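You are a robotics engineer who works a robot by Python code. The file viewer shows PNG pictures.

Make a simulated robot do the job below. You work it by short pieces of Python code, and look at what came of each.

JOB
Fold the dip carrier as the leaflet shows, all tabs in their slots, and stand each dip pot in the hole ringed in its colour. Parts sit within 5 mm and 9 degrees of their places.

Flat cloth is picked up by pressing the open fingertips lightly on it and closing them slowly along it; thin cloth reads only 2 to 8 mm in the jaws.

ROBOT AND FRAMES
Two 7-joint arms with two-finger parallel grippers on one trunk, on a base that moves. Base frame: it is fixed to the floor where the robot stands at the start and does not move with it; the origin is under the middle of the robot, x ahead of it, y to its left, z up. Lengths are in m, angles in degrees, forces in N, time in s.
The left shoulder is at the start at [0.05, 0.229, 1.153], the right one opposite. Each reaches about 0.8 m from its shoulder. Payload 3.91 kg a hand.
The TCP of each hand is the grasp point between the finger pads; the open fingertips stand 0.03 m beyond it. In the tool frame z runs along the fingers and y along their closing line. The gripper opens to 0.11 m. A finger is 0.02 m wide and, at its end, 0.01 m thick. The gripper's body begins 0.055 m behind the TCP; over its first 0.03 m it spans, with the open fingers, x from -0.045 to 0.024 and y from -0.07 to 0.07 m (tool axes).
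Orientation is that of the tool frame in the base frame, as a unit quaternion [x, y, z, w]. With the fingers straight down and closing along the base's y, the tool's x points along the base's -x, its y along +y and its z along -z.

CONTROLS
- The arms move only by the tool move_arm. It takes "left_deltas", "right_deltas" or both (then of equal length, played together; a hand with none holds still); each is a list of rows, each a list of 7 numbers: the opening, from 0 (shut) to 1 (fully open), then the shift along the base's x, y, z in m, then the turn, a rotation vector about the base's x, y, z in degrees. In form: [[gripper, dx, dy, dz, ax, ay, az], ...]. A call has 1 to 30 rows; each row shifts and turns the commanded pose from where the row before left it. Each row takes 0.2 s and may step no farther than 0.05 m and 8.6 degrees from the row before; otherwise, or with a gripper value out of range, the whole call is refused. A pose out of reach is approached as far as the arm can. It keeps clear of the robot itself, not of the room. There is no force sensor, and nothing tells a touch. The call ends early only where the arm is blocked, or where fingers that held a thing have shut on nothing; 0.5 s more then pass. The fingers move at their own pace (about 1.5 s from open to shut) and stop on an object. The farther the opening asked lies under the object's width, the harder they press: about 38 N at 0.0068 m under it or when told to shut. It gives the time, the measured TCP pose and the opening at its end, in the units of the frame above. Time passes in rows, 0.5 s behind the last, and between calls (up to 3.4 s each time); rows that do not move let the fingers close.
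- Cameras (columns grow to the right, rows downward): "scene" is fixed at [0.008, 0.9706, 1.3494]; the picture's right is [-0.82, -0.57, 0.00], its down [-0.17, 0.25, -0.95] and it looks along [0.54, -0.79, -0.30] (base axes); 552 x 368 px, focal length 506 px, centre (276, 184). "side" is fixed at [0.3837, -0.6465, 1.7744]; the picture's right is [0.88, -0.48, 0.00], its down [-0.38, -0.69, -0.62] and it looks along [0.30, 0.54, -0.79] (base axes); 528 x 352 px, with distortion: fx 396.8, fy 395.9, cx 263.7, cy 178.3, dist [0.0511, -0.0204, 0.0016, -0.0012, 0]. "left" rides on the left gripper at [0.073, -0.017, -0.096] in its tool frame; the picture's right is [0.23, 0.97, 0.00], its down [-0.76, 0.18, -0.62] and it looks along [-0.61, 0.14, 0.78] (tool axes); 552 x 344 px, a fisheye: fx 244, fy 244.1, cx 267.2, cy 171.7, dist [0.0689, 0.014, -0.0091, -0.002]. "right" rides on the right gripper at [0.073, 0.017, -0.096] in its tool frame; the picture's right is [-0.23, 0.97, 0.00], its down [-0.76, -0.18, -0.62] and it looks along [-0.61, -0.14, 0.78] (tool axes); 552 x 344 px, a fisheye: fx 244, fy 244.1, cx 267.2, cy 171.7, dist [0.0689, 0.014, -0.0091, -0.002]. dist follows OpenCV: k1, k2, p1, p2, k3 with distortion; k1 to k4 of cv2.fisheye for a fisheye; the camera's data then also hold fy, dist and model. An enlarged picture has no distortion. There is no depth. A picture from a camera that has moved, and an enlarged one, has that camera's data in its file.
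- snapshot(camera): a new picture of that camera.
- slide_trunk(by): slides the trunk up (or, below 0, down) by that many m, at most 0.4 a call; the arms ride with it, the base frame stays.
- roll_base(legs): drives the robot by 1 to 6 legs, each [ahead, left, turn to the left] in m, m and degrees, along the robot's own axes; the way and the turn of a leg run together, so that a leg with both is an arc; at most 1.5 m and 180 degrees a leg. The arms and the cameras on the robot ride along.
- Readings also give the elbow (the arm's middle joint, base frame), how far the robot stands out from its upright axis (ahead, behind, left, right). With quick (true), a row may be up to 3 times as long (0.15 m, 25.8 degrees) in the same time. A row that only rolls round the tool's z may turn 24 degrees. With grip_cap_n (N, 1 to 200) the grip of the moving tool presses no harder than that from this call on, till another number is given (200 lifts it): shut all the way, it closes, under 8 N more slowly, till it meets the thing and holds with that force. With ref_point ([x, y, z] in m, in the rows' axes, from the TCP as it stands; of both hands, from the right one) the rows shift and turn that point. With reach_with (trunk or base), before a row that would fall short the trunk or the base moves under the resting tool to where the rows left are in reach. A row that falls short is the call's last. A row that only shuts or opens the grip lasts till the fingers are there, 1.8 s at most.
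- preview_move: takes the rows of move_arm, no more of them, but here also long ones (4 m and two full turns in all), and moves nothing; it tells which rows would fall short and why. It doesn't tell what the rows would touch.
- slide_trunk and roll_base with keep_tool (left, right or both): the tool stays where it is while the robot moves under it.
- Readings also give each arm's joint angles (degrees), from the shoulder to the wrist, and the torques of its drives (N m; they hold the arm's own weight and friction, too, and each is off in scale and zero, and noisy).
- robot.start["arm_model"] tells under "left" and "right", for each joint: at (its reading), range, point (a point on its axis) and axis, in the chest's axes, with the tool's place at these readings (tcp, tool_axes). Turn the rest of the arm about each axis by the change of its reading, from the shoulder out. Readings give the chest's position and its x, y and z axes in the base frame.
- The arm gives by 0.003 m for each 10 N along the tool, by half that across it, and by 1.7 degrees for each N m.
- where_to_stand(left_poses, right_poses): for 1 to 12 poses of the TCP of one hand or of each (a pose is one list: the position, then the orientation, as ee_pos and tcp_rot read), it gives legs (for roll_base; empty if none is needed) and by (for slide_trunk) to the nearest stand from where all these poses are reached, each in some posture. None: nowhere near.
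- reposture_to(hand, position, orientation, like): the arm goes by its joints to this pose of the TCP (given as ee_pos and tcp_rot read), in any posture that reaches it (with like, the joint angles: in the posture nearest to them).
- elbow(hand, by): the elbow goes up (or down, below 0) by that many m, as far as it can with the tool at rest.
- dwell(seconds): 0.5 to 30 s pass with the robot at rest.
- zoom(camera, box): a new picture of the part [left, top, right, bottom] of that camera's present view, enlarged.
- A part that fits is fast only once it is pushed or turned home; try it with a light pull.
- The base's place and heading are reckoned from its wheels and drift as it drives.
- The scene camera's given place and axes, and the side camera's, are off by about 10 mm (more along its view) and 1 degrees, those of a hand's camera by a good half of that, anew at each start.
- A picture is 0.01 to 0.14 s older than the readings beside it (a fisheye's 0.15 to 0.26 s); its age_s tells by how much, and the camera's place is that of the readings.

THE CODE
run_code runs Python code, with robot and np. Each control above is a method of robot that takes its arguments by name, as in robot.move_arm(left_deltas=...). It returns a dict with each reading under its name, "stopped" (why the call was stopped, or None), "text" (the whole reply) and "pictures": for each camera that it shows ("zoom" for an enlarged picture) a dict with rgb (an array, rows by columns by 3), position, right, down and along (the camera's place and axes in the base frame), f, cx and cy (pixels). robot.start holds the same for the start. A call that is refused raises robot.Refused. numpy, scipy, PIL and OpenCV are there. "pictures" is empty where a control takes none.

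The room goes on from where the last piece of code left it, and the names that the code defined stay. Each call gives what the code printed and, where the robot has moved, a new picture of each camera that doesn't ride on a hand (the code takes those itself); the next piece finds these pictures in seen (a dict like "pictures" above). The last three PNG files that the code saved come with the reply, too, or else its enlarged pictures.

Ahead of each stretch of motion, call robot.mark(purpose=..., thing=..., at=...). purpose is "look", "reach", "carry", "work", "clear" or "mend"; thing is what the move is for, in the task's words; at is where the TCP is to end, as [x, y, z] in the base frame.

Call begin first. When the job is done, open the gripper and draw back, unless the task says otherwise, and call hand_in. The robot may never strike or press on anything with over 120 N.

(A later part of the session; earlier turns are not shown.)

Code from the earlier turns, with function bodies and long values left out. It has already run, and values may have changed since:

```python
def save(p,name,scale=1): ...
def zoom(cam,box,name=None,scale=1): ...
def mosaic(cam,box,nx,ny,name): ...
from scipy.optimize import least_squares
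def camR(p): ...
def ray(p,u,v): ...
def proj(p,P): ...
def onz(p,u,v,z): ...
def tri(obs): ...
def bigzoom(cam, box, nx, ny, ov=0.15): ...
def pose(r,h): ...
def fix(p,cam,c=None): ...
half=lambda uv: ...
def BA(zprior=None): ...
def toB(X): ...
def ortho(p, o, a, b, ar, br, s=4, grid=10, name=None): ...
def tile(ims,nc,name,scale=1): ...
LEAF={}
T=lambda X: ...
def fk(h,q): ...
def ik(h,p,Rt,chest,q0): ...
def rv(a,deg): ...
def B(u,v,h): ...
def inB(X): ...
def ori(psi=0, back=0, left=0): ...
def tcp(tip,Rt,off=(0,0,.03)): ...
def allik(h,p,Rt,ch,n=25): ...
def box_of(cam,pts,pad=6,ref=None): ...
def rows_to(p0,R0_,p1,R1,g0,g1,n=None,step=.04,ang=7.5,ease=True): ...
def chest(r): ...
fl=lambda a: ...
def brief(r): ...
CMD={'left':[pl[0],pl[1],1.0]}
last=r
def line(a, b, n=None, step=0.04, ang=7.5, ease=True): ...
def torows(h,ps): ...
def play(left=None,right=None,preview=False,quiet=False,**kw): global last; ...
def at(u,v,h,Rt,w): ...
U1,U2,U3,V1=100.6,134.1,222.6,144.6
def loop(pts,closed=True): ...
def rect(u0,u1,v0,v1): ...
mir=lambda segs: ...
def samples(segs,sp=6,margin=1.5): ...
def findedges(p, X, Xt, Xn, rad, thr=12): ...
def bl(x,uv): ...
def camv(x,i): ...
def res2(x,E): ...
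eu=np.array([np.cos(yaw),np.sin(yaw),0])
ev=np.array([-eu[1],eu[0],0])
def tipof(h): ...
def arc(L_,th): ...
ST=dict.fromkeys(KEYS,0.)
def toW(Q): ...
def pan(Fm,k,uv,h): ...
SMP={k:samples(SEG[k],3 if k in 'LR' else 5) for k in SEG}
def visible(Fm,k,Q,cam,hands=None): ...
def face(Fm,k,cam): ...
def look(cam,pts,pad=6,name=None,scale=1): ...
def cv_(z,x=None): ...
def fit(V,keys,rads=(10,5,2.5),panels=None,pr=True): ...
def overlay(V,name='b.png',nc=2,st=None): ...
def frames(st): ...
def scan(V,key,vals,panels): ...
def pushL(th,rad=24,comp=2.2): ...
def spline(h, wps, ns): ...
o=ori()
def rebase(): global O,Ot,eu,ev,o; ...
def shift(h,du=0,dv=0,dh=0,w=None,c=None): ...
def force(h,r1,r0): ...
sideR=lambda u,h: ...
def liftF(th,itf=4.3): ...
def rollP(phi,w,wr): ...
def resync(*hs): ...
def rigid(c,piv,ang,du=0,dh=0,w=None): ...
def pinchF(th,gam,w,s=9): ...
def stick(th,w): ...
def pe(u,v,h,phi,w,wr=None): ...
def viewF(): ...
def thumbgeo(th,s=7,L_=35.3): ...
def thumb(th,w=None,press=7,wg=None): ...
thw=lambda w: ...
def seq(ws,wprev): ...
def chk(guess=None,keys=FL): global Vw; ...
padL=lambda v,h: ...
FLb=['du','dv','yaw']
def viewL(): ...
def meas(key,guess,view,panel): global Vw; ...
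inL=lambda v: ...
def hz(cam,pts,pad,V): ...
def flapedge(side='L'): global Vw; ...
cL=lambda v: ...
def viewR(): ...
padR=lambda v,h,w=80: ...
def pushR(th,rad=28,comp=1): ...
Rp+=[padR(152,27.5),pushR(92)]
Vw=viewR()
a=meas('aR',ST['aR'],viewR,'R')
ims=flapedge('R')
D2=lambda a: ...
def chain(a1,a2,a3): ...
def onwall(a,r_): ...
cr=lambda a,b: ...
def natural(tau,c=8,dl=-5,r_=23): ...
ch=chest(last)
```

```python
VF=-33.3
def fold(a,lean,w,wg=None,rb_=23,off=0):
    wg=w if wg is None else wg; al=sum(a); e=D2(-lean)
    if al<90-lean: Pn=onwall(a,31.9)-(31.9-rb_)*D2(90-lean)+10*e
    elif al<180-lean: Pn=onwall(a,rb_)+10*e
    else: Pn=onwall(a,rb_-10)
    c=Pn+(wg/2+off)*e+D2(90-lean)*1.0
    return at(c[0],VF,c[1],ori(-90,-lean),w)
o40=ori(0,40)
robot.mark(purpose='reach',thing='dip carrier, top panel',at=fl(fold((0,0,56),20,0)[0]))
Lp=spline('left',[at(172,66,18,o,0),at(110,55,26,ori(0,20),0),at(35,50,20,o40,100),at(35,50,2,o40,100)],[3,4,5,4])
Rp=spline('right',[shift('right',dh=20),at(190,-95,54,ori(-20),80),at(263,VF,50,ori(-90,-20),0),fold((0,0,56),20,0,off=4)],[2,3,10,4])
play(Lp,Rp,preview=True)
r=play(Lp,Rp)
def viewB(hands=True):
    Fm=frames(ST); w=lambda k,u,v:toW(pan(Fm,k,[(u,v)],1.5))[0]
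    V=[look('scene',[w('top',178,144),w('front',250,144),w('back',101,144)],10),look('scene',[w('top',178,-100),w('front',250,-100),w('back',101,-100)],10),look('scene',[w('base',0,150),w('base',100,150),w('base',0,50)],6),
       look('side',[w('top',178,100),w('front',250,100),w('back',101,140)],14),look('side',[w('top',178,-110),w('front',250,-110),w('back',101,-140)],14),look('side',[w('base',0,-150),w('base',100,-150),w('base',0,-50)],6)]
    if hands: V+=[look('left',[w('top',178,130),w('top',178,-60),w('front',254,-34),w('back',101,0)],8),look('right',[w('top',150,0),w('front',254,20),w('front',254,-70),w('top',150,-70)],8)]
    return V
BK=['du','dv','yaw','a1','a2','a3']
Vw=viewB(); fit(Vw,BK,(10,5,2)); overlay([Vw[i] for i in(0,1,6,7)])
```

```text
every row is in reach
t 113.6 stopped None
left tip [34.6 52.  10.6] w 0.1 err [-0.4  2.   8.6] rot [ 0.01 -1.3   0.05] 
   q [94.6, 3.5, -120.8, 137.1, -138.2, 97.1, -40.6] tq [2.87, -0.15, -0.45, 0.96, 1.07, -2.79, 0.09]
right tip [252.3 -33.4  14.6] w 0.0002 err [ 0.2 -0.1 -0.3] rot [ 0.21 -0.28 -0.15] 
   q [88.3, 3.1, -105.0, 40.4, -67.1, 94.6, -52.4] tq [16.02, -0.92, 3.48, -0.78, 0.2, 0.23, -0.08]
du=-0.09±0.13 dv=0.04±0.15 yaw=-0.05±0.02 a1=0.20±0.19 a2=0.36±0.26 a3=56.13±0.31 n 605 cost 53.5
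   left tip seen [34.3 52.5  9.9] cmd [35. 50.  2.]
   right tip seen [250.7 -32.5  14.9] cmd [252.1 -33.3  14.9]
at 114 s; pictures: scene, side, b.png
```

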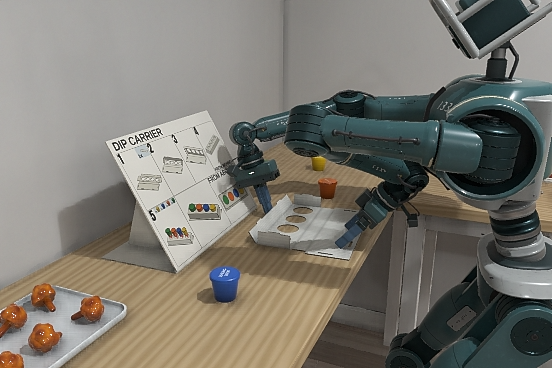

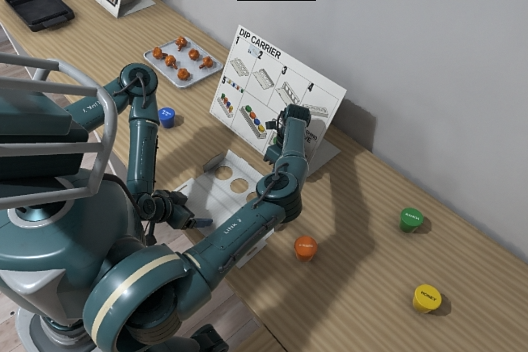

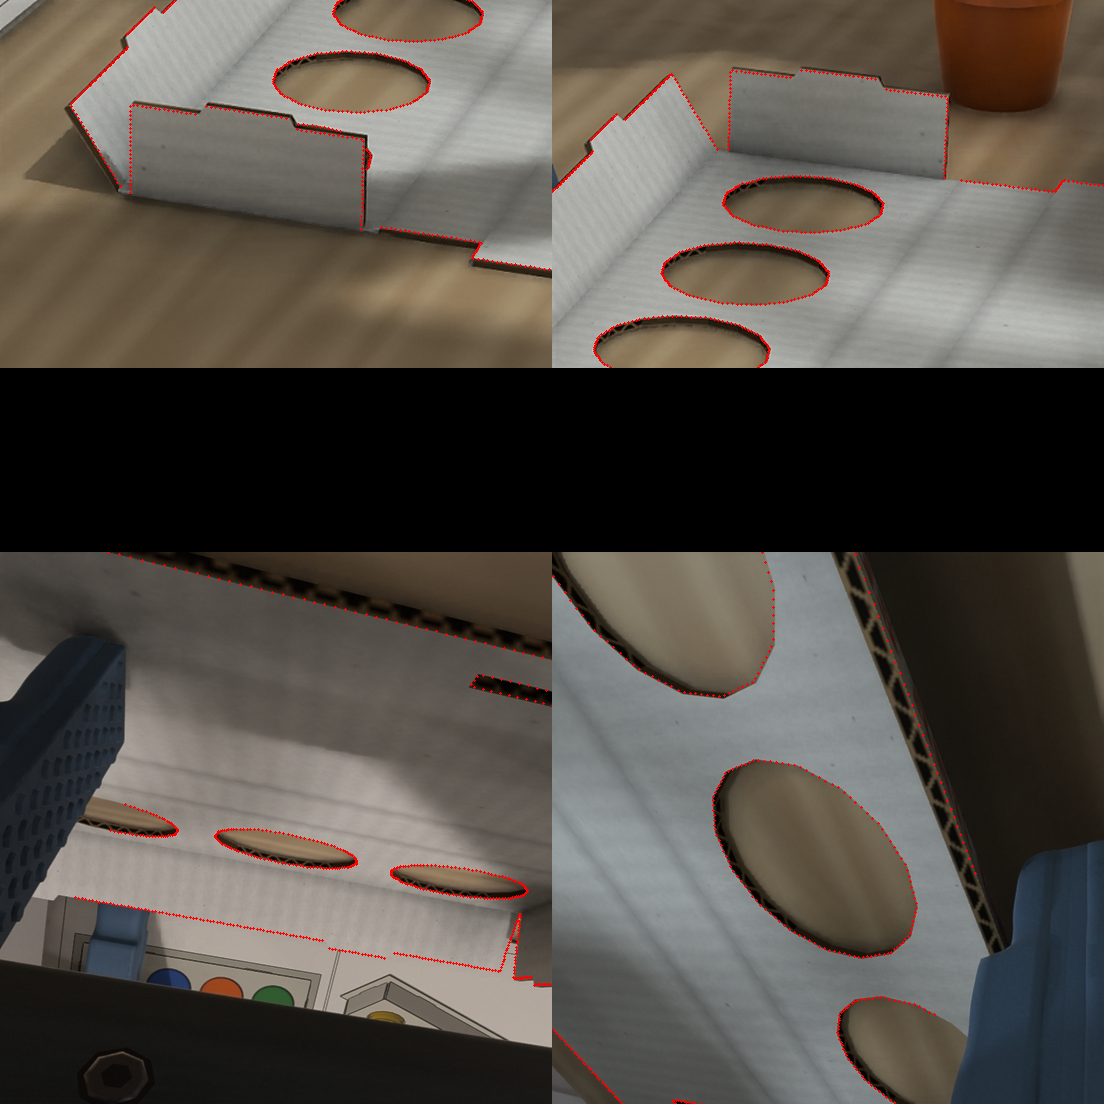

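```python
robot.mark(purpose='work',thing='dip carrier, top panel',at=fl(at(21,VF,22,ori(-90),20)[0]))
rb=last
nat=lambda t:tuple(natural(t,8,-5)[0]) if t>1 else (0,0,56)
def score(st,V):
    Fm=frames(st); n_=0
    for z in V:
        if z is None or z['cam'] in('left','right'): continue
        p=cv_(z); cam=inB(p['position'])
        for k in('top','front','L','R','back'):
            S_,N_=SMP[k]; h=face(Fm,k,cam); Q=pan(Fm,k,S_,h)
            ok,f,n=findedges(p,toW(Q),toW(pan(Fm,k,S_+np.c_[-N_[:,1],N_[:,0]]*.5,h)),toW(pan(Fm,k,S_+N_*.5,h)),3,8); n_+=ok.sum()
    return n_
def chkB(g,show=(0,1,3,7),keys=None):
    global Vw
    ST.update(a1=g[0],a2=g[1],a3=g[2]); Vw=viewB(); fit(Vw[:6],keys or BK,(22,14,8,4,2)); overlay([Vw[i] for i in show])
    c1,c2,c3,al=chain(ST['a1'],ST['a2'],ST['a3']); p,Rm=pose(last,'right'); w=last['right_grip_width']
    for nm,y in(('Bk',-w/2-.01),('Pn',-w/2)):
        q=inB(p+Rm.apply([0,y,.031])); d=q[[0,2]]-c3-[ST['du'],0]; print('  ',nm,'r',round(d@D2(al),1),'gap',round(d@D2(al-90)-1.5,1),end='')
    print('  w',w,'F',force('left',last,rb))
r=play(None,[fold((0,0,56),20,0,off=2)]+[fold(nat(t),20,0) for t in(0,3,7,12,18,24)]); chkB(nat(24))
```

```text
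t 115.3 stopped None
left tip [34.6 52.  10.5] w 0.1 err [-0.4  2.   8.5] rot [ 0.03 -1.2   0.06] 
   q [94.6, 3.6, -120.8, 137.1, -138.2, 97.1, -40.6] tq [2.44, -0.16, -0.65, 1.24, 1.1, -2.71, 0.09]
right tip [228.8 -33.8  64.9] w 0.0002 err [-0.2 -0.5 -1.2] rot [ 0.07 -0.1  -0.13] 
   q [94.1, 9.0, -102.8, 54.0, -65.1, 96.6, -44.4] tq [15.64, -0.73, 4.48, -0.74, 0.44, 0.47, -0.09]
du=-0.10±0.13 dv=0.04±0.15 yaw=-0.03±0.02 a1=16.10±0.23 a2=3.96±0.35 a3=59.97±0.21 n 501 cost 34.9
   Bk r 26.4 gap -3.0   Pn r 24.7 gap 6.9  w 0.0002 F [-0.5  0.5  0.3]
at 115 s; pictures: scene, side, b.png
```

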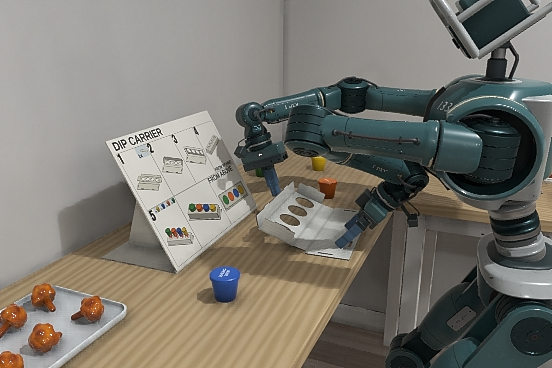

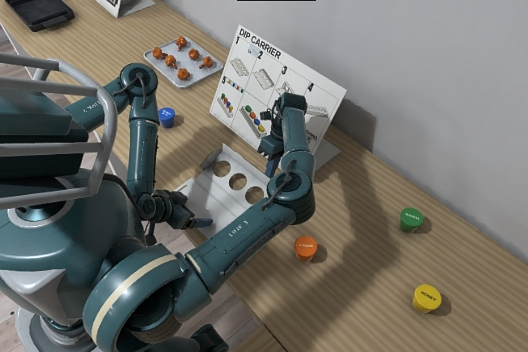

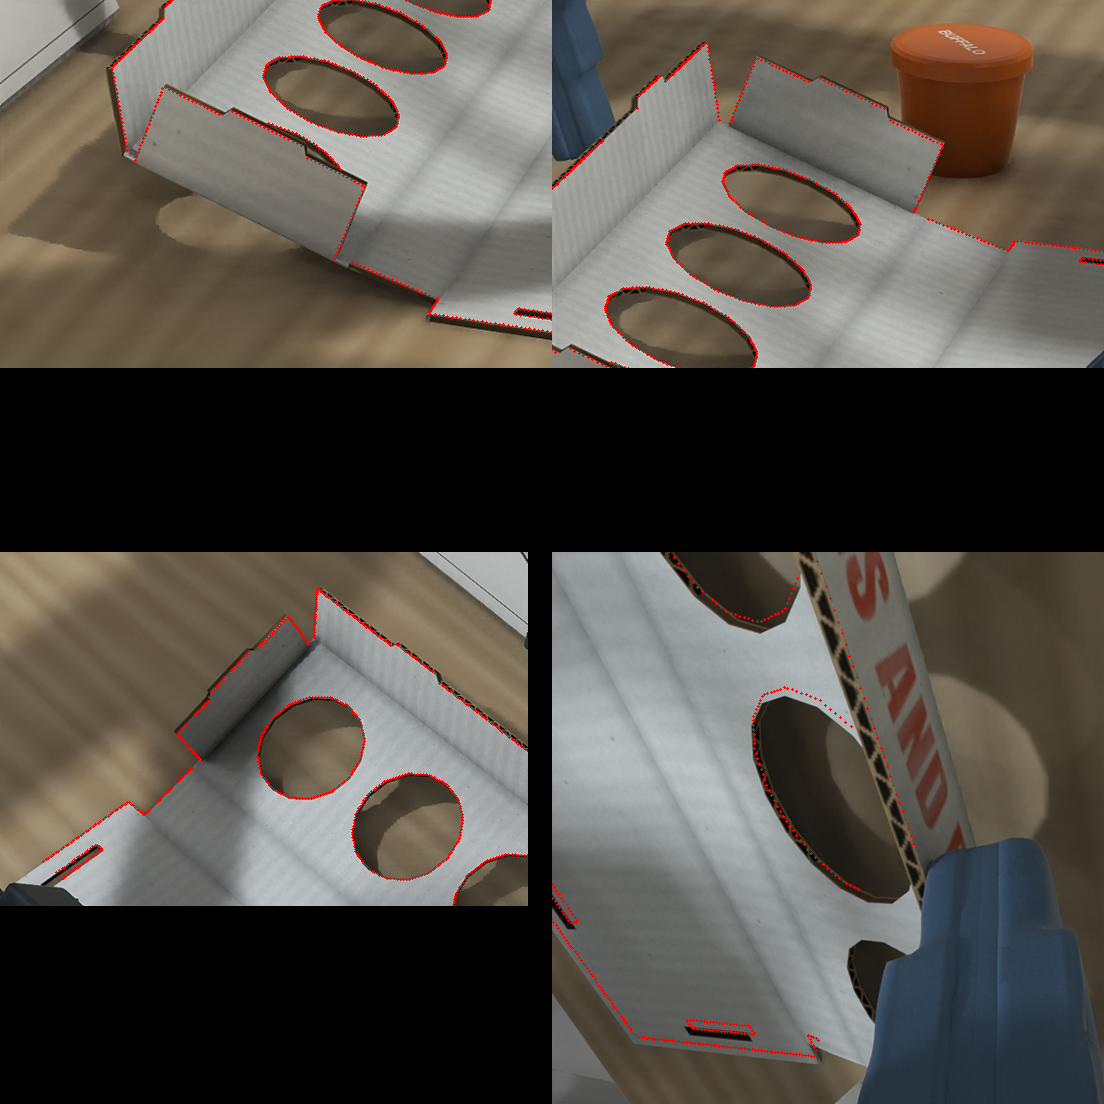

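```python
nat=lambda t:tuple(natural(t,25,-3)[0]+[0,0,3])
r=play(None,[fold(nat(t),20,0,rb_=rr,off=-2.5) for t,rr in((23,24),(27,22),(32,21),(38,20.5),(44,20.5),(50,20.5))],quiet=True); chkB(nat(50)); print(nat(50))
```

```text
du=0.13±0.13 dv=-0.18±0.18 yaw=0.02±0.02 a1=38.47±0.26 a2=4.35±0.39 a3=73.34±0.21 n 567 cost 36.8
   Bk r 26.8 gap -2.0   Pn r 19.6 gap 4.9  w 0.0002 F [-0.2 -0.   1.2]
(np.float64(30.929740503554708), np.float64(19.070259496445292), np.float64(59.0))
at 117 s; pictures: scene, side, b.png
```

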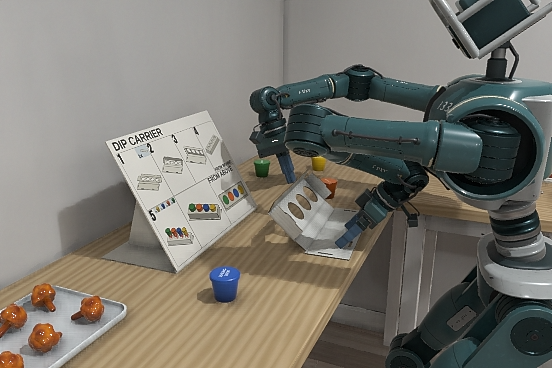

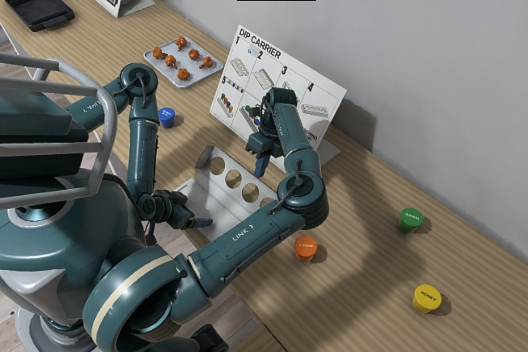

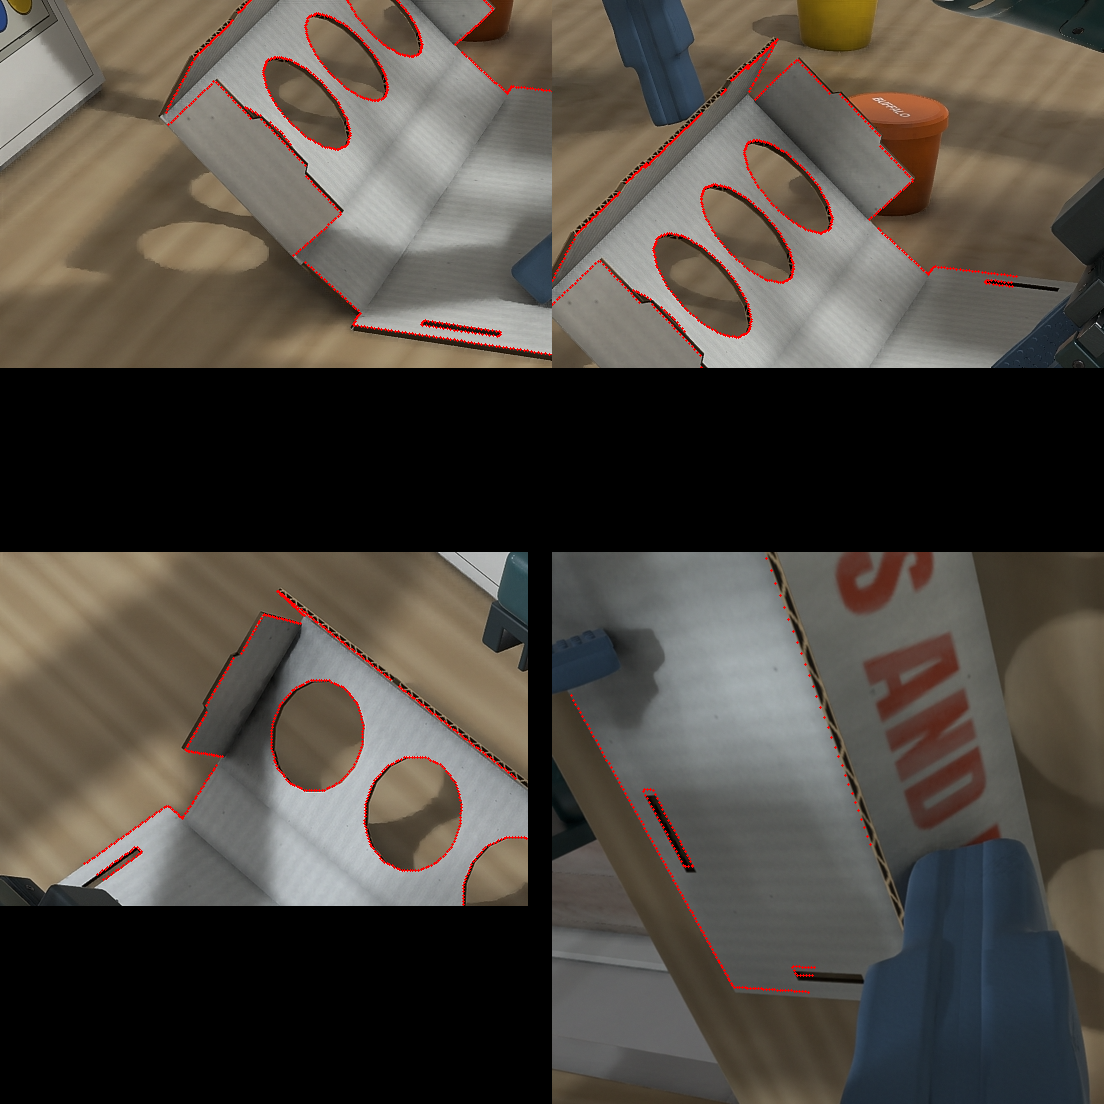

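```python
def fold(a,lean,w,wg=None,rb_=27):
    wg=w if wg is None else wg; al=sum(a); e=D2(-lean)
    if al<180-lean: Pn=onwall(a,rb_)+10*e-2*np.sin(np.radians(2*(al-90+lean)))*D2(al-90)
    else: Pn=onwall(a,rb_-10)
    c=Pn+wg/2*e+D2(90-lean)*1.0
    return at(c[0],VF,c[1],ori(-90,-lean),w)
print(inB(fold((38.5,4.35,73.3),20,0,rb_=26.8)[0])-inB(CMD['right'][0]))
ss=[.05,.16,.33,.52,.7,.85,.95,1]
Rp=[fold((38.5+29.5*s,4.4,73.3),20+15*s,0,rb_=26.8+.7*s) for s in ss]
holdL=lambda u0,lean,dh:at(u0+10*np.cos(np.radians(lean)),50,3+10*np.sin(np.radians(lean))+dh,ori(0,lean),100)
Lp=[holdL(27.3+64*s,40+8*s,-6) for s in ss]
play(Lp,Rp,preview=True)
```

```text
[ 0.82338138  0.         -0.86138798]
every row is in reach
at 117 s; pictures: scene, side
```

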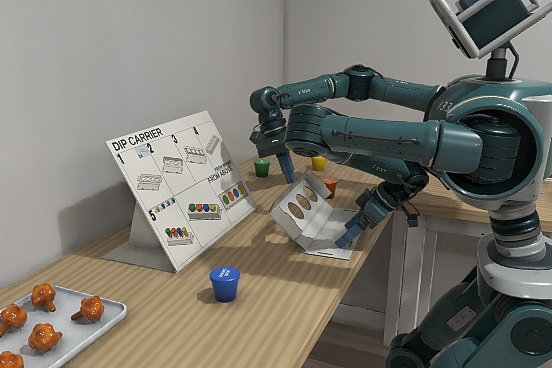

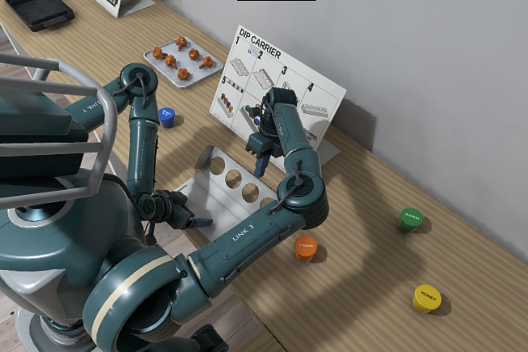

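```python
def basefit():
    V=viewB(False); fit([V[2],V[5],V[0],V[3]],FLb,(14,8,4,2),['base']); return ST['du'],ST['yaw']
r=play([holdL(u,40+(u-27.3)/8,-6.3) for u in(29,33,40)],None,quiet=True); d,y=basefit()
if abs(d)<1.5 and abs(y)<1:
    Lp=[holdL(u,40+(u-27.3)/8,-6.3) for u in(48,60,73,83,89,91.3)]
    Rp=[shift('right',du=d-.5,dh=.5,c=c) for c in Rp]
    r=play(Lp,[CMD['right']]*2+Rp); chkB((68,4.4,73))
else: chkB((42,4.4,73))
```

```text
du=2.53±0.15 dv=-0.22±0.22 yaw=-0.27±0.06 n 153 cost 7.9
du=2.49±0.13 dv=-0.17±0.18 yaw=-0.26±0.02 a1=39.44±0.25 a2=4.36±0.38 a3=74.85±0.21 n 563 cost 37.2
   Bk r 27.1 gap -1.9   Pn r 19.6 gap 4.7  w 0.0002 F [14.5  1.   1.9]
at 118 s; pictures: scene, side, b.png
```

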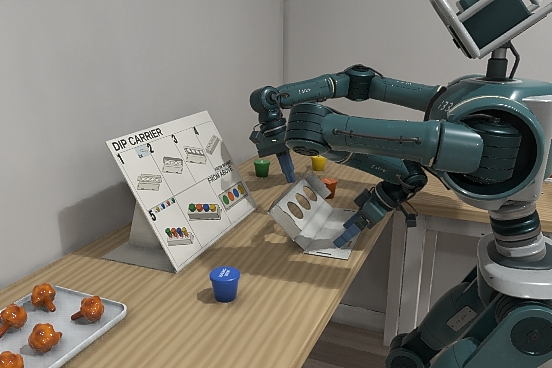

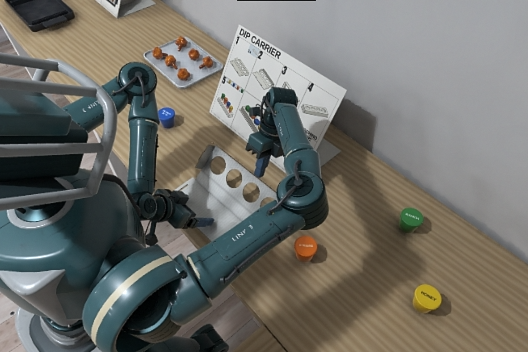

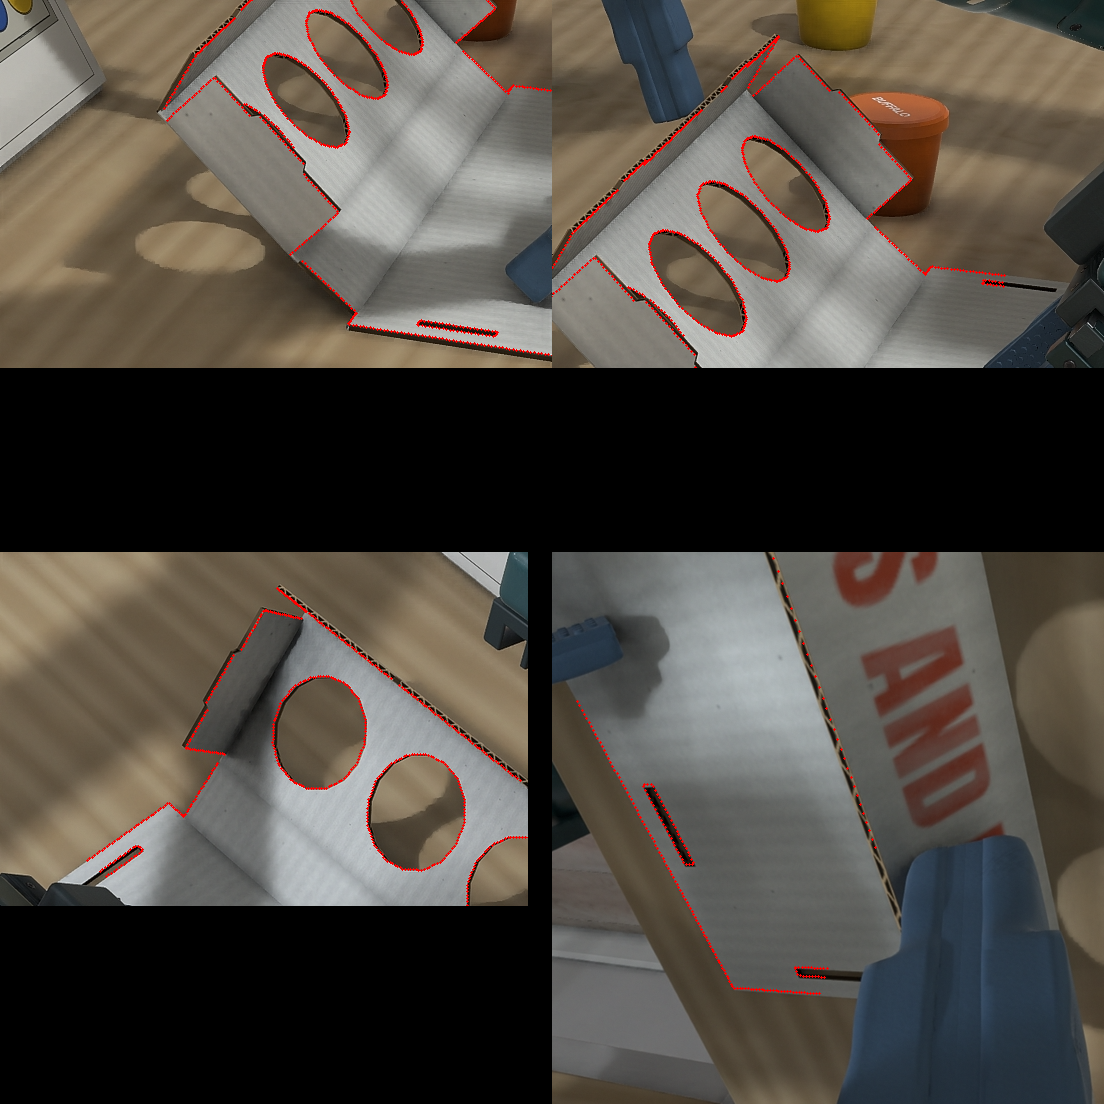

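```python
print(last['right_joint torques']); rebase()
robot.mark(purpose='mend',thing='dip carrier, top panel',at=fl(pe(245,VF,5,0,50)[0]))
back=[fold((a1,a2,a3),20,0) for a1,a2,a3 in((38,4,71),(33,3,67),(27,2,63),(20,1,59),(15,0,56))]
Rp=back+[shift('right',du=4,dh=4,c=back[-1]),shift('right',du=5,dh=18,c=back[-1])]
Rp+=[at(240,VF,80,ori(-90,-16),50),at(234,VF,80,ori(-90,-10),50),at(228,VF,76,ori(-90,-4),50),at(226,VF,66,ori(-90),50),at(225,VF,50,ori(-90),50),at(224,VF,32,ori(-90),50),at(223,VF,18,ori(-90),50),at(223,VF,12,ori(-90),50)]
holdL=lambda u0,lean,dh,v=50,w=100:at(u0+10*np.cos(np.radians(lean)),v,3+10*np.sin(np.radians(lean))+dh,ori(0,lean),w)
Lp=[holdL(33,41,-7),holdL(29,41,-7)]+[holdL(28.5,41,-7)]*5+[holdL(28.5,41,-1),holdL(29,41,7),holdL(33,41,17),holdL(48,43,22,49,70),holdL(72,46,20,47,70),holdL(97,49,15,46,70),holdL(112,50.5,10,45,70),holdL(117,51,7,45,70)]
play(Lp,Rp,preview=True); r=play(Lp,Rp)
ST.update(a1=14,pitch=-14,dz=24.3,du=3,a2=1,a3=56)
Vw=viewB(); tile([Vw[i] for i in(0,1,2,3)],2,'a.png')
```

```text
[13.42, -1.58, 4.77, 0.34, 1.0, 0.04, -0.05]
every row is in reach
t 122.0 stopped None
left tip [122.6  46.1  16.9] w 0.0702 err [-0.7  1.1 -0.9] rot [0.02 0.15 0.02] 
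   q [98.2, 6.1, -125.7, 126.9, -147.4, 89.9, -46.4] tq [10.83, 1.31, 4.21, 1.13, -0.65, 0.45, 0.05]
right tip [221.  -34.8  12.1] w 0.0505 err [-2.  -1.5  0.1] rot [ 0.25  0.05 -0.18] 
   q [96.7, 18.0, -110.4, 81.4, -80.4, 72.9, -27.0] tq [14.94, 0.02, 5.48, -0.42, 0.02, -0.02, -0.01]
at 122 s; pictures: scene, side, a.png
```

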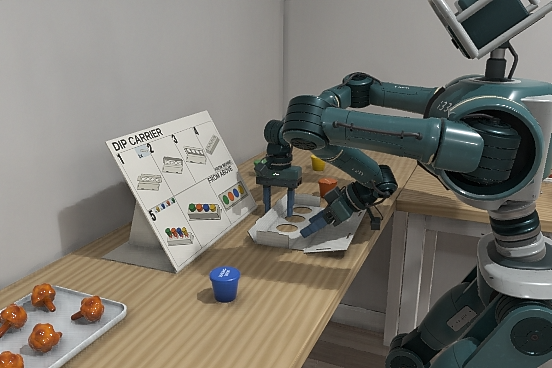

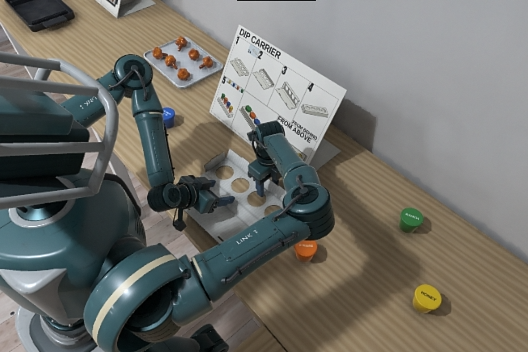

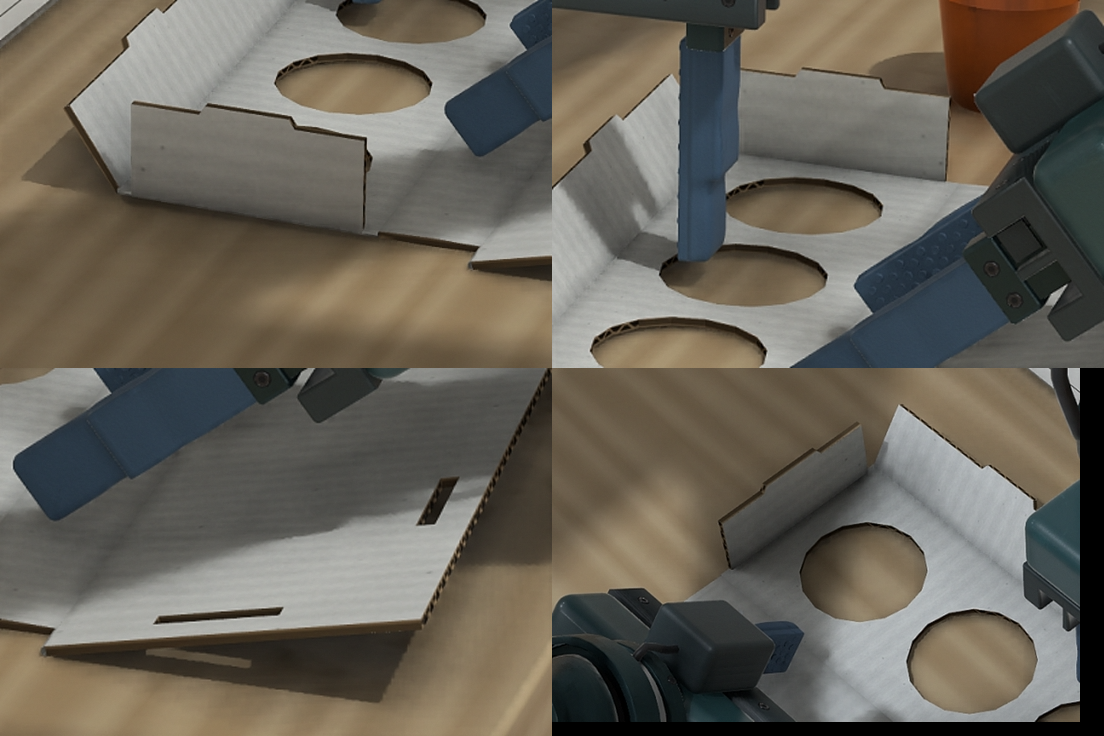

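```python
ALL2=['du','dv','yaw','dz','pitch','a1','a2','a3']
fit(Vw[:6],ALL2,(20,14,8,4,2)); fit(Vw[:6],ALL2+['aL','aR'],(3,2)); overlay([Vw[i] for i in(0,1,2,3)])
Fm=frames(ST); print(pan(Fm,'top',[(U2,0),(U3,0)],1.5),pan(Fm,'back',[(U1,0)],1.5),pan(Fm,'front',[(254.5,-34)],0))
```

```text
du=2.63±0.13 dv=-0.17±0.20 yaw=-0.04±0.03 dz=23.27±0.19 pitch=-13.63±0.09 a1=14.81±0.35 a2=-0.23±0.42 a3=55.89±0.43 n 401 cost 33.2
du=2.65±0.13 dv=-0.19±0.21 yaw=-0.03±0.03 dz=23.23±0.19 pitch=-13.60±0.09 a1=14.69±0.33 a2=-0.15±0.38 a3=55.90±0.39 aL=89.25±0.35 aR=87.26±0.63 n 404 cost 27.6
[[134.27657338  -0.27124859   1.68073071]
 [222.76445579  -0.3251233    3.14420748]] [[100.78267205  -0.25085626   1.04185842]] [[241.44591274 -34.33650356  29.03028827]]
at 122 s; pictures: b.png
```

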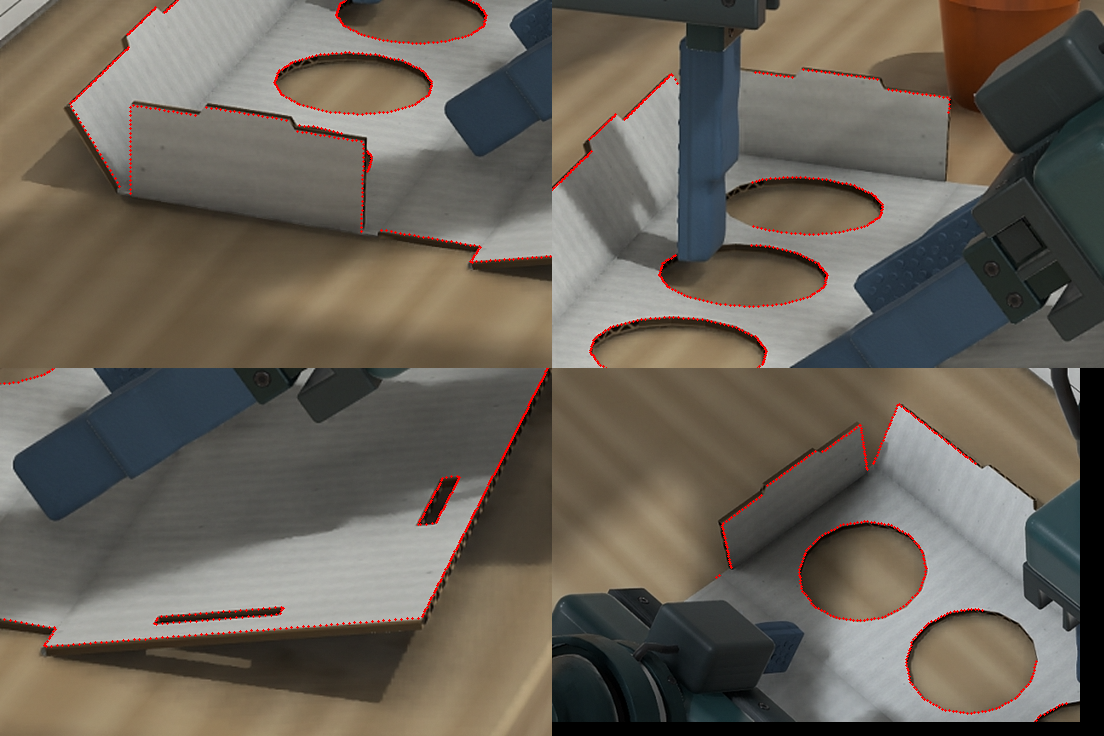

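```python
ST['aR']=90.; ST['aL']=89.4
def far(a,w=50,s=24):
    p=onwall(a,31.9)-[0,s] if sum(a)<90 else onwall(a,31.9-s)
    return pe(p[0]+.5,VF,p[1]+1,0,w)
robot.mark(purpose='work',thing='dip carrier, top panel',at=fl(far((0,88,61))[0]))
rb=last
def hforce(h='right'):
    q=np.array(last[h+'_joint angles']); ch=chest(last); J=[]
    def tp(q): a,b,_=fk(h,q); return ch[1].apply(a+b.apply([0,0,.03]))
    for i in(4,5):
        d=np.zeros(7);d[i]=.01; j=(tp(q+d)-tp(q))/np.radians(.01); J.append([j@eu,j@ev])
    return np.linalg.solve(np.array(J),np.array(last[h+'_joint torques'][4:6])-[-.03,-.1]).round(1)
def chk2(a2,a3):
    global Vw
    ST.update(a2=a2,a3=a3); Vw=viewB(False); fit(Vw,ALL2,(20,14,8,4,2)); Fm=frames(ST)
    print('  c2',pan(Fm,'top',[(U2,-34)],1.5).round(1),'back wall',round(ST['pitch']+ST['a1'],1),'H',hforce(),'w',last['right_grip_width'],'left F',force('left',last,rb))
Lp=[holdL(117.5,51,d,45,70) for d in(4,-1,-8,-13,-14)]
Rp=[pe(247,VF,8,0,50),pe(246,VF,5,0,50),pe(245,VF,4.2,0,50),pe(244,VF,4.2,0,50),far((0,0,56))]+[far((0,a2,a3)) for a2,a3 in((.3,61),(2,66),(5,70),(9,72),(14,72),(19,72))]
r=play(Lp,Rp); chk2(18,72); overlay([Vw[i] for i in(0,1)])
```

```text
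t 124.7 stopped None
left tip [123.9  42.6  12.6] w 0.0702 err [ 0.1 -2.4 15.9] rot [ 0.01 -2.44  0.07] 
   q [96.6, 4.6, -127.3, 125.7, -150.5, 91.7, -45.0] tq [-2.13, 0.81, -4.5, 2.43, 3.37, -3.95, 0.15]
right tip [194.  -34.5  38.1] w 0.0509 err [-0.6 -1.2 -1.1] rot [ 0.32 -0.05 -0.18] 
   q [100.0, 20.7, -109.3, 89.5, -79.9, 74.5, -22.1] tq [14.77, -0.29, 6.14, 0.82, 0.8, 0.37, 0.03]
du=2.62±0.13 dv=0.10±0.19 yaw=-0.02±0.02 dz=22.92±0.19 pitch=-13.38±0.09 a1=13.83±0.35 a2=15.91±0.40 a3=73.93±0.20 n 409 cost 31.5
  c2 [[134.3 -33.9   1.4]] back wall 0.4 H [-4.4 -0.5] w 0.0509 left F [  1.5  -0.7 -35.6]
at 125 s; pictures: scene, side, b.png
```

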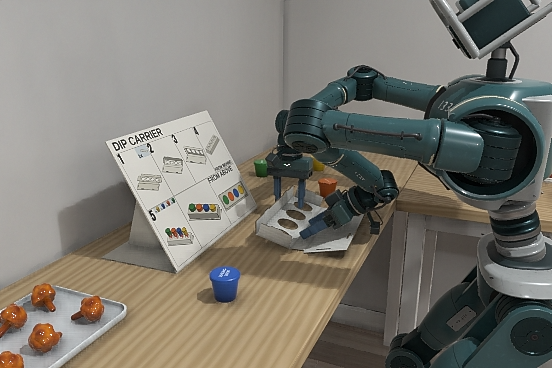

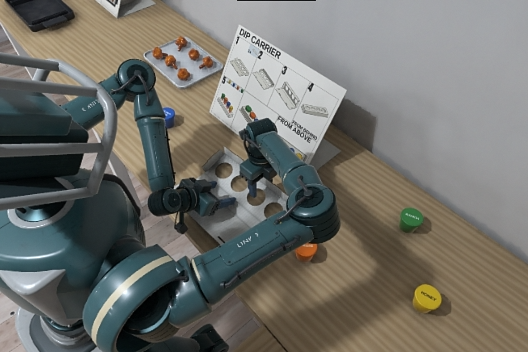

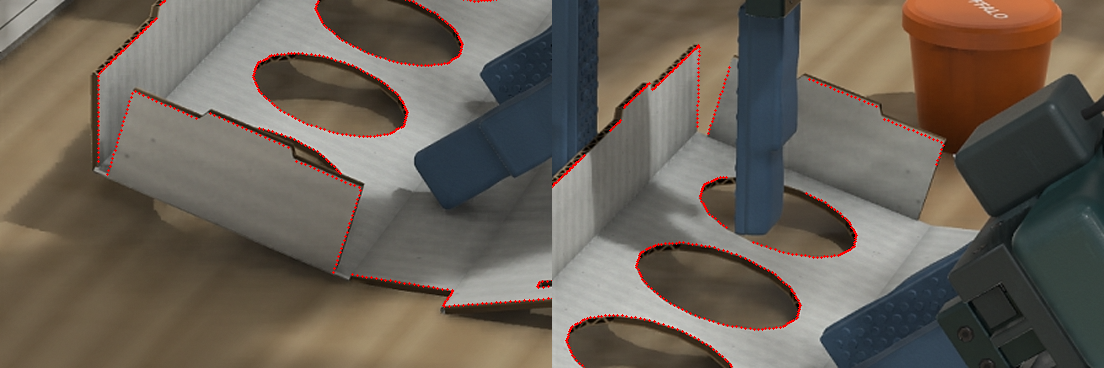

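```python
r=play(None,[far((0,a2,a3),s=21.5) for a2,a3 in((22,70),(28,66),(36,64),(45,63),(54,62),(60,62))],quiet=True); chk2(58,63); Va=Vw[:2]
def contact():
    Fm=frames(ST); Mi=np.linalg.inv(Fm['front']); p,Rm=pose(last,'right'); w=last['right_grip_width']
    q=Mi@np.r_[inB(p+Rm.apply([0,w/2,.031])),1]; print('  Pe r',round(q[0]-U3,1),'gap',round(-q[2],1)); return q[0]-U3
rr=contact(); overlay(Va,'a.png')
if 6<rr<16 and ST['pitch']+ST['a1']<4:
    r=play(None,[far((0,a2,62),s=31.9-rr) for a2 in(64,70,77,83,87,89)],quiet=True); chk2(88,62); rr=contact(); overlay(Vw[:2])
```

```text
du=2.65±0.13 dv=0.12±0.19 yaw=0.06±0.03 dz=22.89±0.19 pitch=-13.15±0.09 a1=13.20±0.30 a2=55.22±0.29 a3=70.20±0.23 n 474 cost 30.3
  c2 [[134.5 -33.7   1.5]] back wall 0.1 H [-5.5  0.3] w 0.0512 left F [  0.4  -0.5 -34.5]
  Pe r 18.3 gap -1.3
at 126 s; pictures: scene, side, a.png
```

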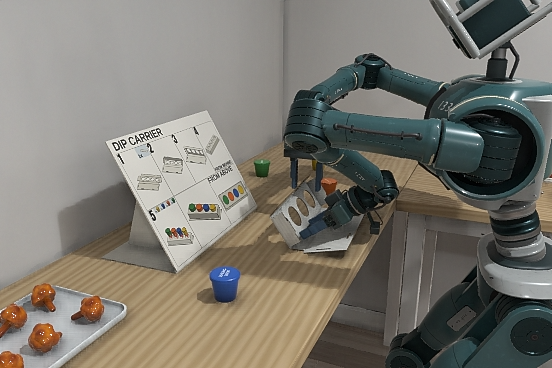

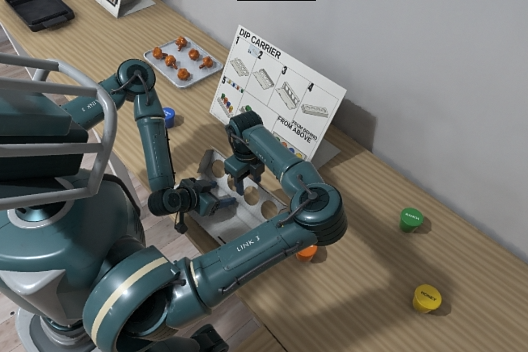

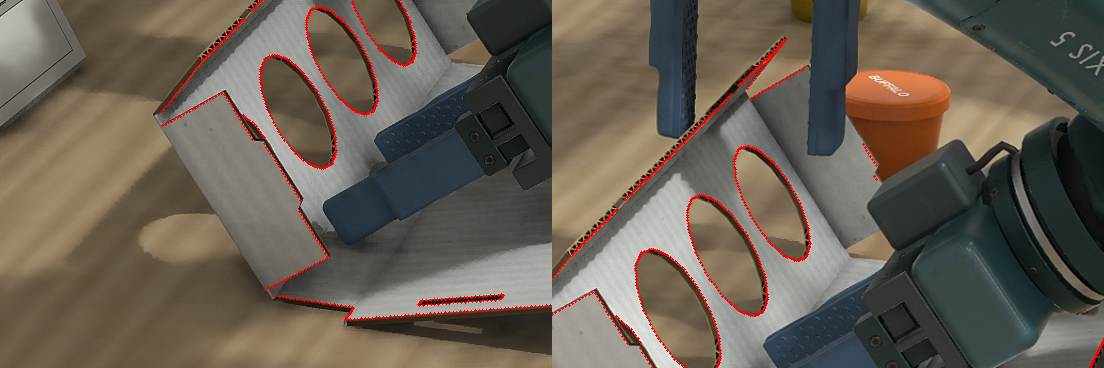

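```python
r=play(None,[shift('right',du=-1.5,dh=-.5,c=far((0,a2,a3),s=31.9-18.3)) for a2,a3 in((56,74),(60,77),(66,78),(73,79),(79,79),(84,79),(86,79))],quiet=True); chk2(85,79); rr=contact(); overlay(Vw[:2])
```

```text
du=2.67±0.13 dv=0.14±0.21 yaw=0.07±0.02 dz=22.94±0.19 pitch=-13.14±0.10 a1=13.39±0.27 a2=86.59±0.23 a3=72.31±0.29 n 432 cost 30.9
  c2 [[134.5 -33.7   1.7]] back wall 0.3 H [-3.5  0.5] w 0.0508 left F [  0.4  -0.6 -34. ]
  Pe r 20.9 gap 0.0
at 128 s; pictures: scene, side, b.png
```

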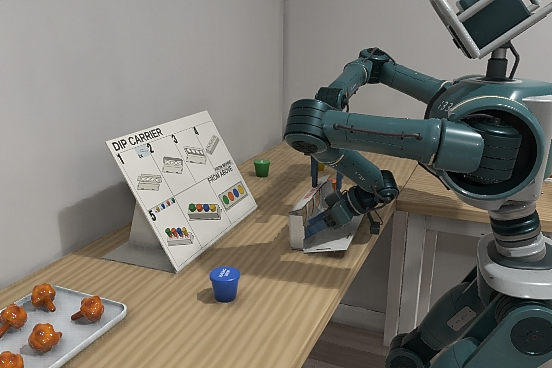

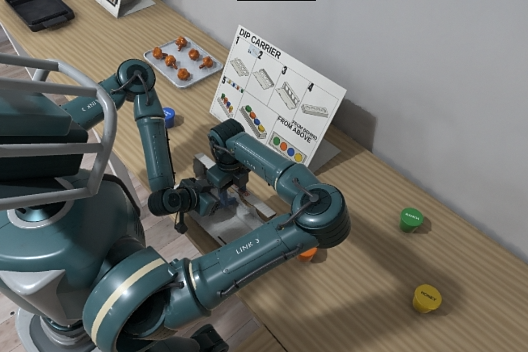

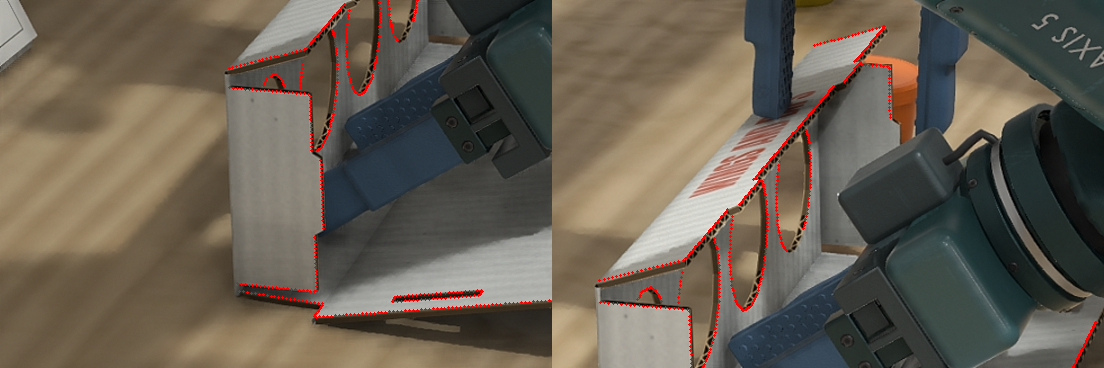

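```python
VF=0.8
ch=chest(last); q=np.array(last['right_joint angles'])
test=[fold(a,l,w,rb_=21) for a,l,w in(((15,42,56),30,104),((20,55,60),36,104),((27,70,64),44,104),((33,80,66),50,104),((38,85,67),54,101),((45,90,90),45,90),((70,90,90),20,90),((90,90,90),0,90))]
for c in test:
    q,e,el=ik('right',c[0],c[1],ch,q); print(inB(c[0]+c[1].apply([0,0,.03])).round(0),'far back edge',inB(c[0]+c[1].apply([0,c[2]*.055+.01,.031])).round(0),'body',inB(c[0]+c[1].apply([0,.07,-.055])).round(0),'wrist',inB(c[0]+c[1].apply([0,0,-.19])).round(0),q.round(0),round(e,1),el.round(2))
play(None,spline('right',test,[6,2,2,2,2,2,4,4]),preview=True)
```

```text
[227.   1.  73.] far back edge [280.   1.  42.] body [330.   1. 112.] wrist [337.   1. 264.] [ 89.  -7. -99.  23. -65. 111. -55.] 0.0 [ 0.62 -0.21  1.14]
[192.   1.  78.] far back edge [241.   1.  41.] body [298.   1. 106.] wrist [321.   1. 256.] [ 89.  -1. -98.  37. -60. 112. -46.] 0.0 [ 0.63 -0.24  1.14]
[148.   1.  74.] far back edge [192.   1.  30.] body [257.   1.  87.] wrist [301.   1. 232.] [ 87.   3. -96.  48. -55. 113. -39.] 0.0 [ 0.64 -0.26  1.13]
[117.   1.  64.] far back edge [156.   1.  16.] body [227.   1.  65.] wrist [286.   1. 205.] [ 84.   5. -96.  53. -51. 113. -35.] 0.0 [ 0.64 -0.27  1.11]
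[98.  1. 56.] far back edge [133.   1.   6.] body [208.   1.  49.] wrist [276.   1. 185.] [ 82.   7. -96.  56. -49. 113. -33.] 0.0 [ 0.64 -0.28  1.1 ]
[85.  1. 50.] far back edge [124.   1.  10.] body [195.   1.  61.] wrist [241.   1. 206.] [ 84.  12. -96.  70. -54. 104. -28.] 0.0 [ 0.65 -0.31  1.11]
[66.  1. 39.] far back edge [118.   1.  19.] body [161.   1.  95.] wrist [142.   1. 246.] [ 89.  20. -97.  98. -72.  87. -11.] 0.0 [ 0.66 -0.35  1.14]
[56.  1. 25.] far back edge [111.   1.  24.] body [126.   1. 110.] wrist [ 56.   1. 245.] [  91.   21. -100.  116.  -93.   81.    7.] 0.0 [ 0.66 -0.36  1.15]
right hand would fall short: row 24 (row 24: the arm would meet the other arm; short by 0.003 m and 5.0 degrees; the last pose is in reach with the trunk moved by -0.05 m; with reach_with the robot looks for a place from which the rows are in reach)
at 128 s; pictures: scene, side
```

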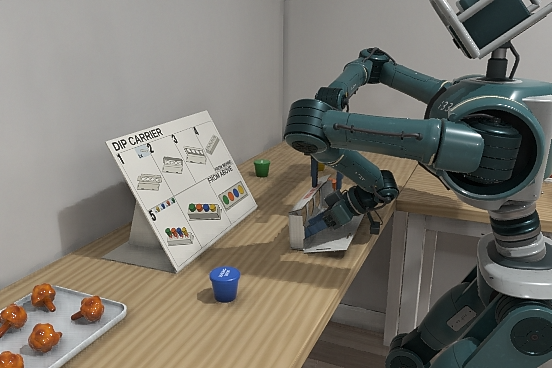

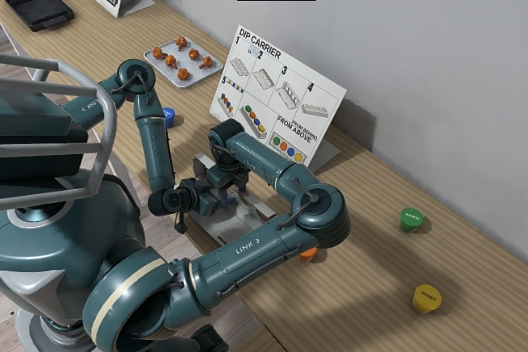

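```python
VF=-33.3
rel=[far((0,a2,a3),s=11) for a2,a3 in((85,72),(78,70),(68,66),(57,62),(48,58),(42,56))]
VF=-3.
Rp=rel+[shift('right',du=5,dh=3,c=rel[-1]),shift('right',du=7,dh=20,c=rel[-1]),at(180,-30,114,ori(-90,-3),104),at(206,-22,116,ori(-90,-8),104),at(232,-13,112,ori(-90,-13),104),at(240,-6,110,ori(-90,-18),104)]
st0=shift('right',du=5,dh=3,c=fold((14.7,41,56),22,104,rb_=21))
Rp+=line(Rp[-1],st0,n=5)
Lp=[CMD['left']]*5+[holdL(117.5,51,d,45,70) for d in(-8,2)]+[holdL(112,50,14,45,70),holdL(90,47,24,46,100),holdL(60,43,30,48,100),holdL(40,40.5,26,50,100),holdL(35,40,17,50,100),holdL(34,40,8,50,100),holdL(33,40,0,50,100),holdL(33,40,-6,50,100),holdL(33,40,-9,50,100)]
play(Lp,Rp,preview=True); r=play(Lp,Rp)
ST.update(dz=0,pitch=0,du=0,roll=0); rb=last
basefit(); chkB((14,41,56),show=(0,1,2,3))
```

```text
every row is in reach
t 132.6 stopped None
left tip [39.6 49.8 11.2] w 0.1001 err [-1.  -0.2 10.8] rot [-0.02 -1.41 -0.31] 
   q [95.7, 4.1, -121.5, 136.3, -138.6, 95.0, -41.7] tq [1.66, -0.47, -1.38, 1.25, 1.34, -2.88, 0.04]
right tip [237.6  -2.9  82.2] w 0.104 err [ 0.1  0.1 -1. ] rot [ 0.01 -0.1   0.02] 
   q [94.4, -0.2, -103.7, 39.2, -62.1, 101.6, -48.9] tq [15.79, -0.6, 3.28, -1.15, 0.24, 0.26, -0.06]
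du=0.14±0.13 dv=-0.11±0.16 yaw=-0.01±0.04 n 197 cost 11.1
du=0.15±0.12 dv=-0.05±0.15 yaw=0.03±0.02 a1=13.52±0.15 a2=40.77±0.21 a3=54.87±0.21 n 654 cost 47.4
   Bk r 23.6 gap 1.1   Pn r 17.1 gap 8.7  w 0.104 F [0. 0. 0.]
at 133 s; pictures: scene, side, b.png
```

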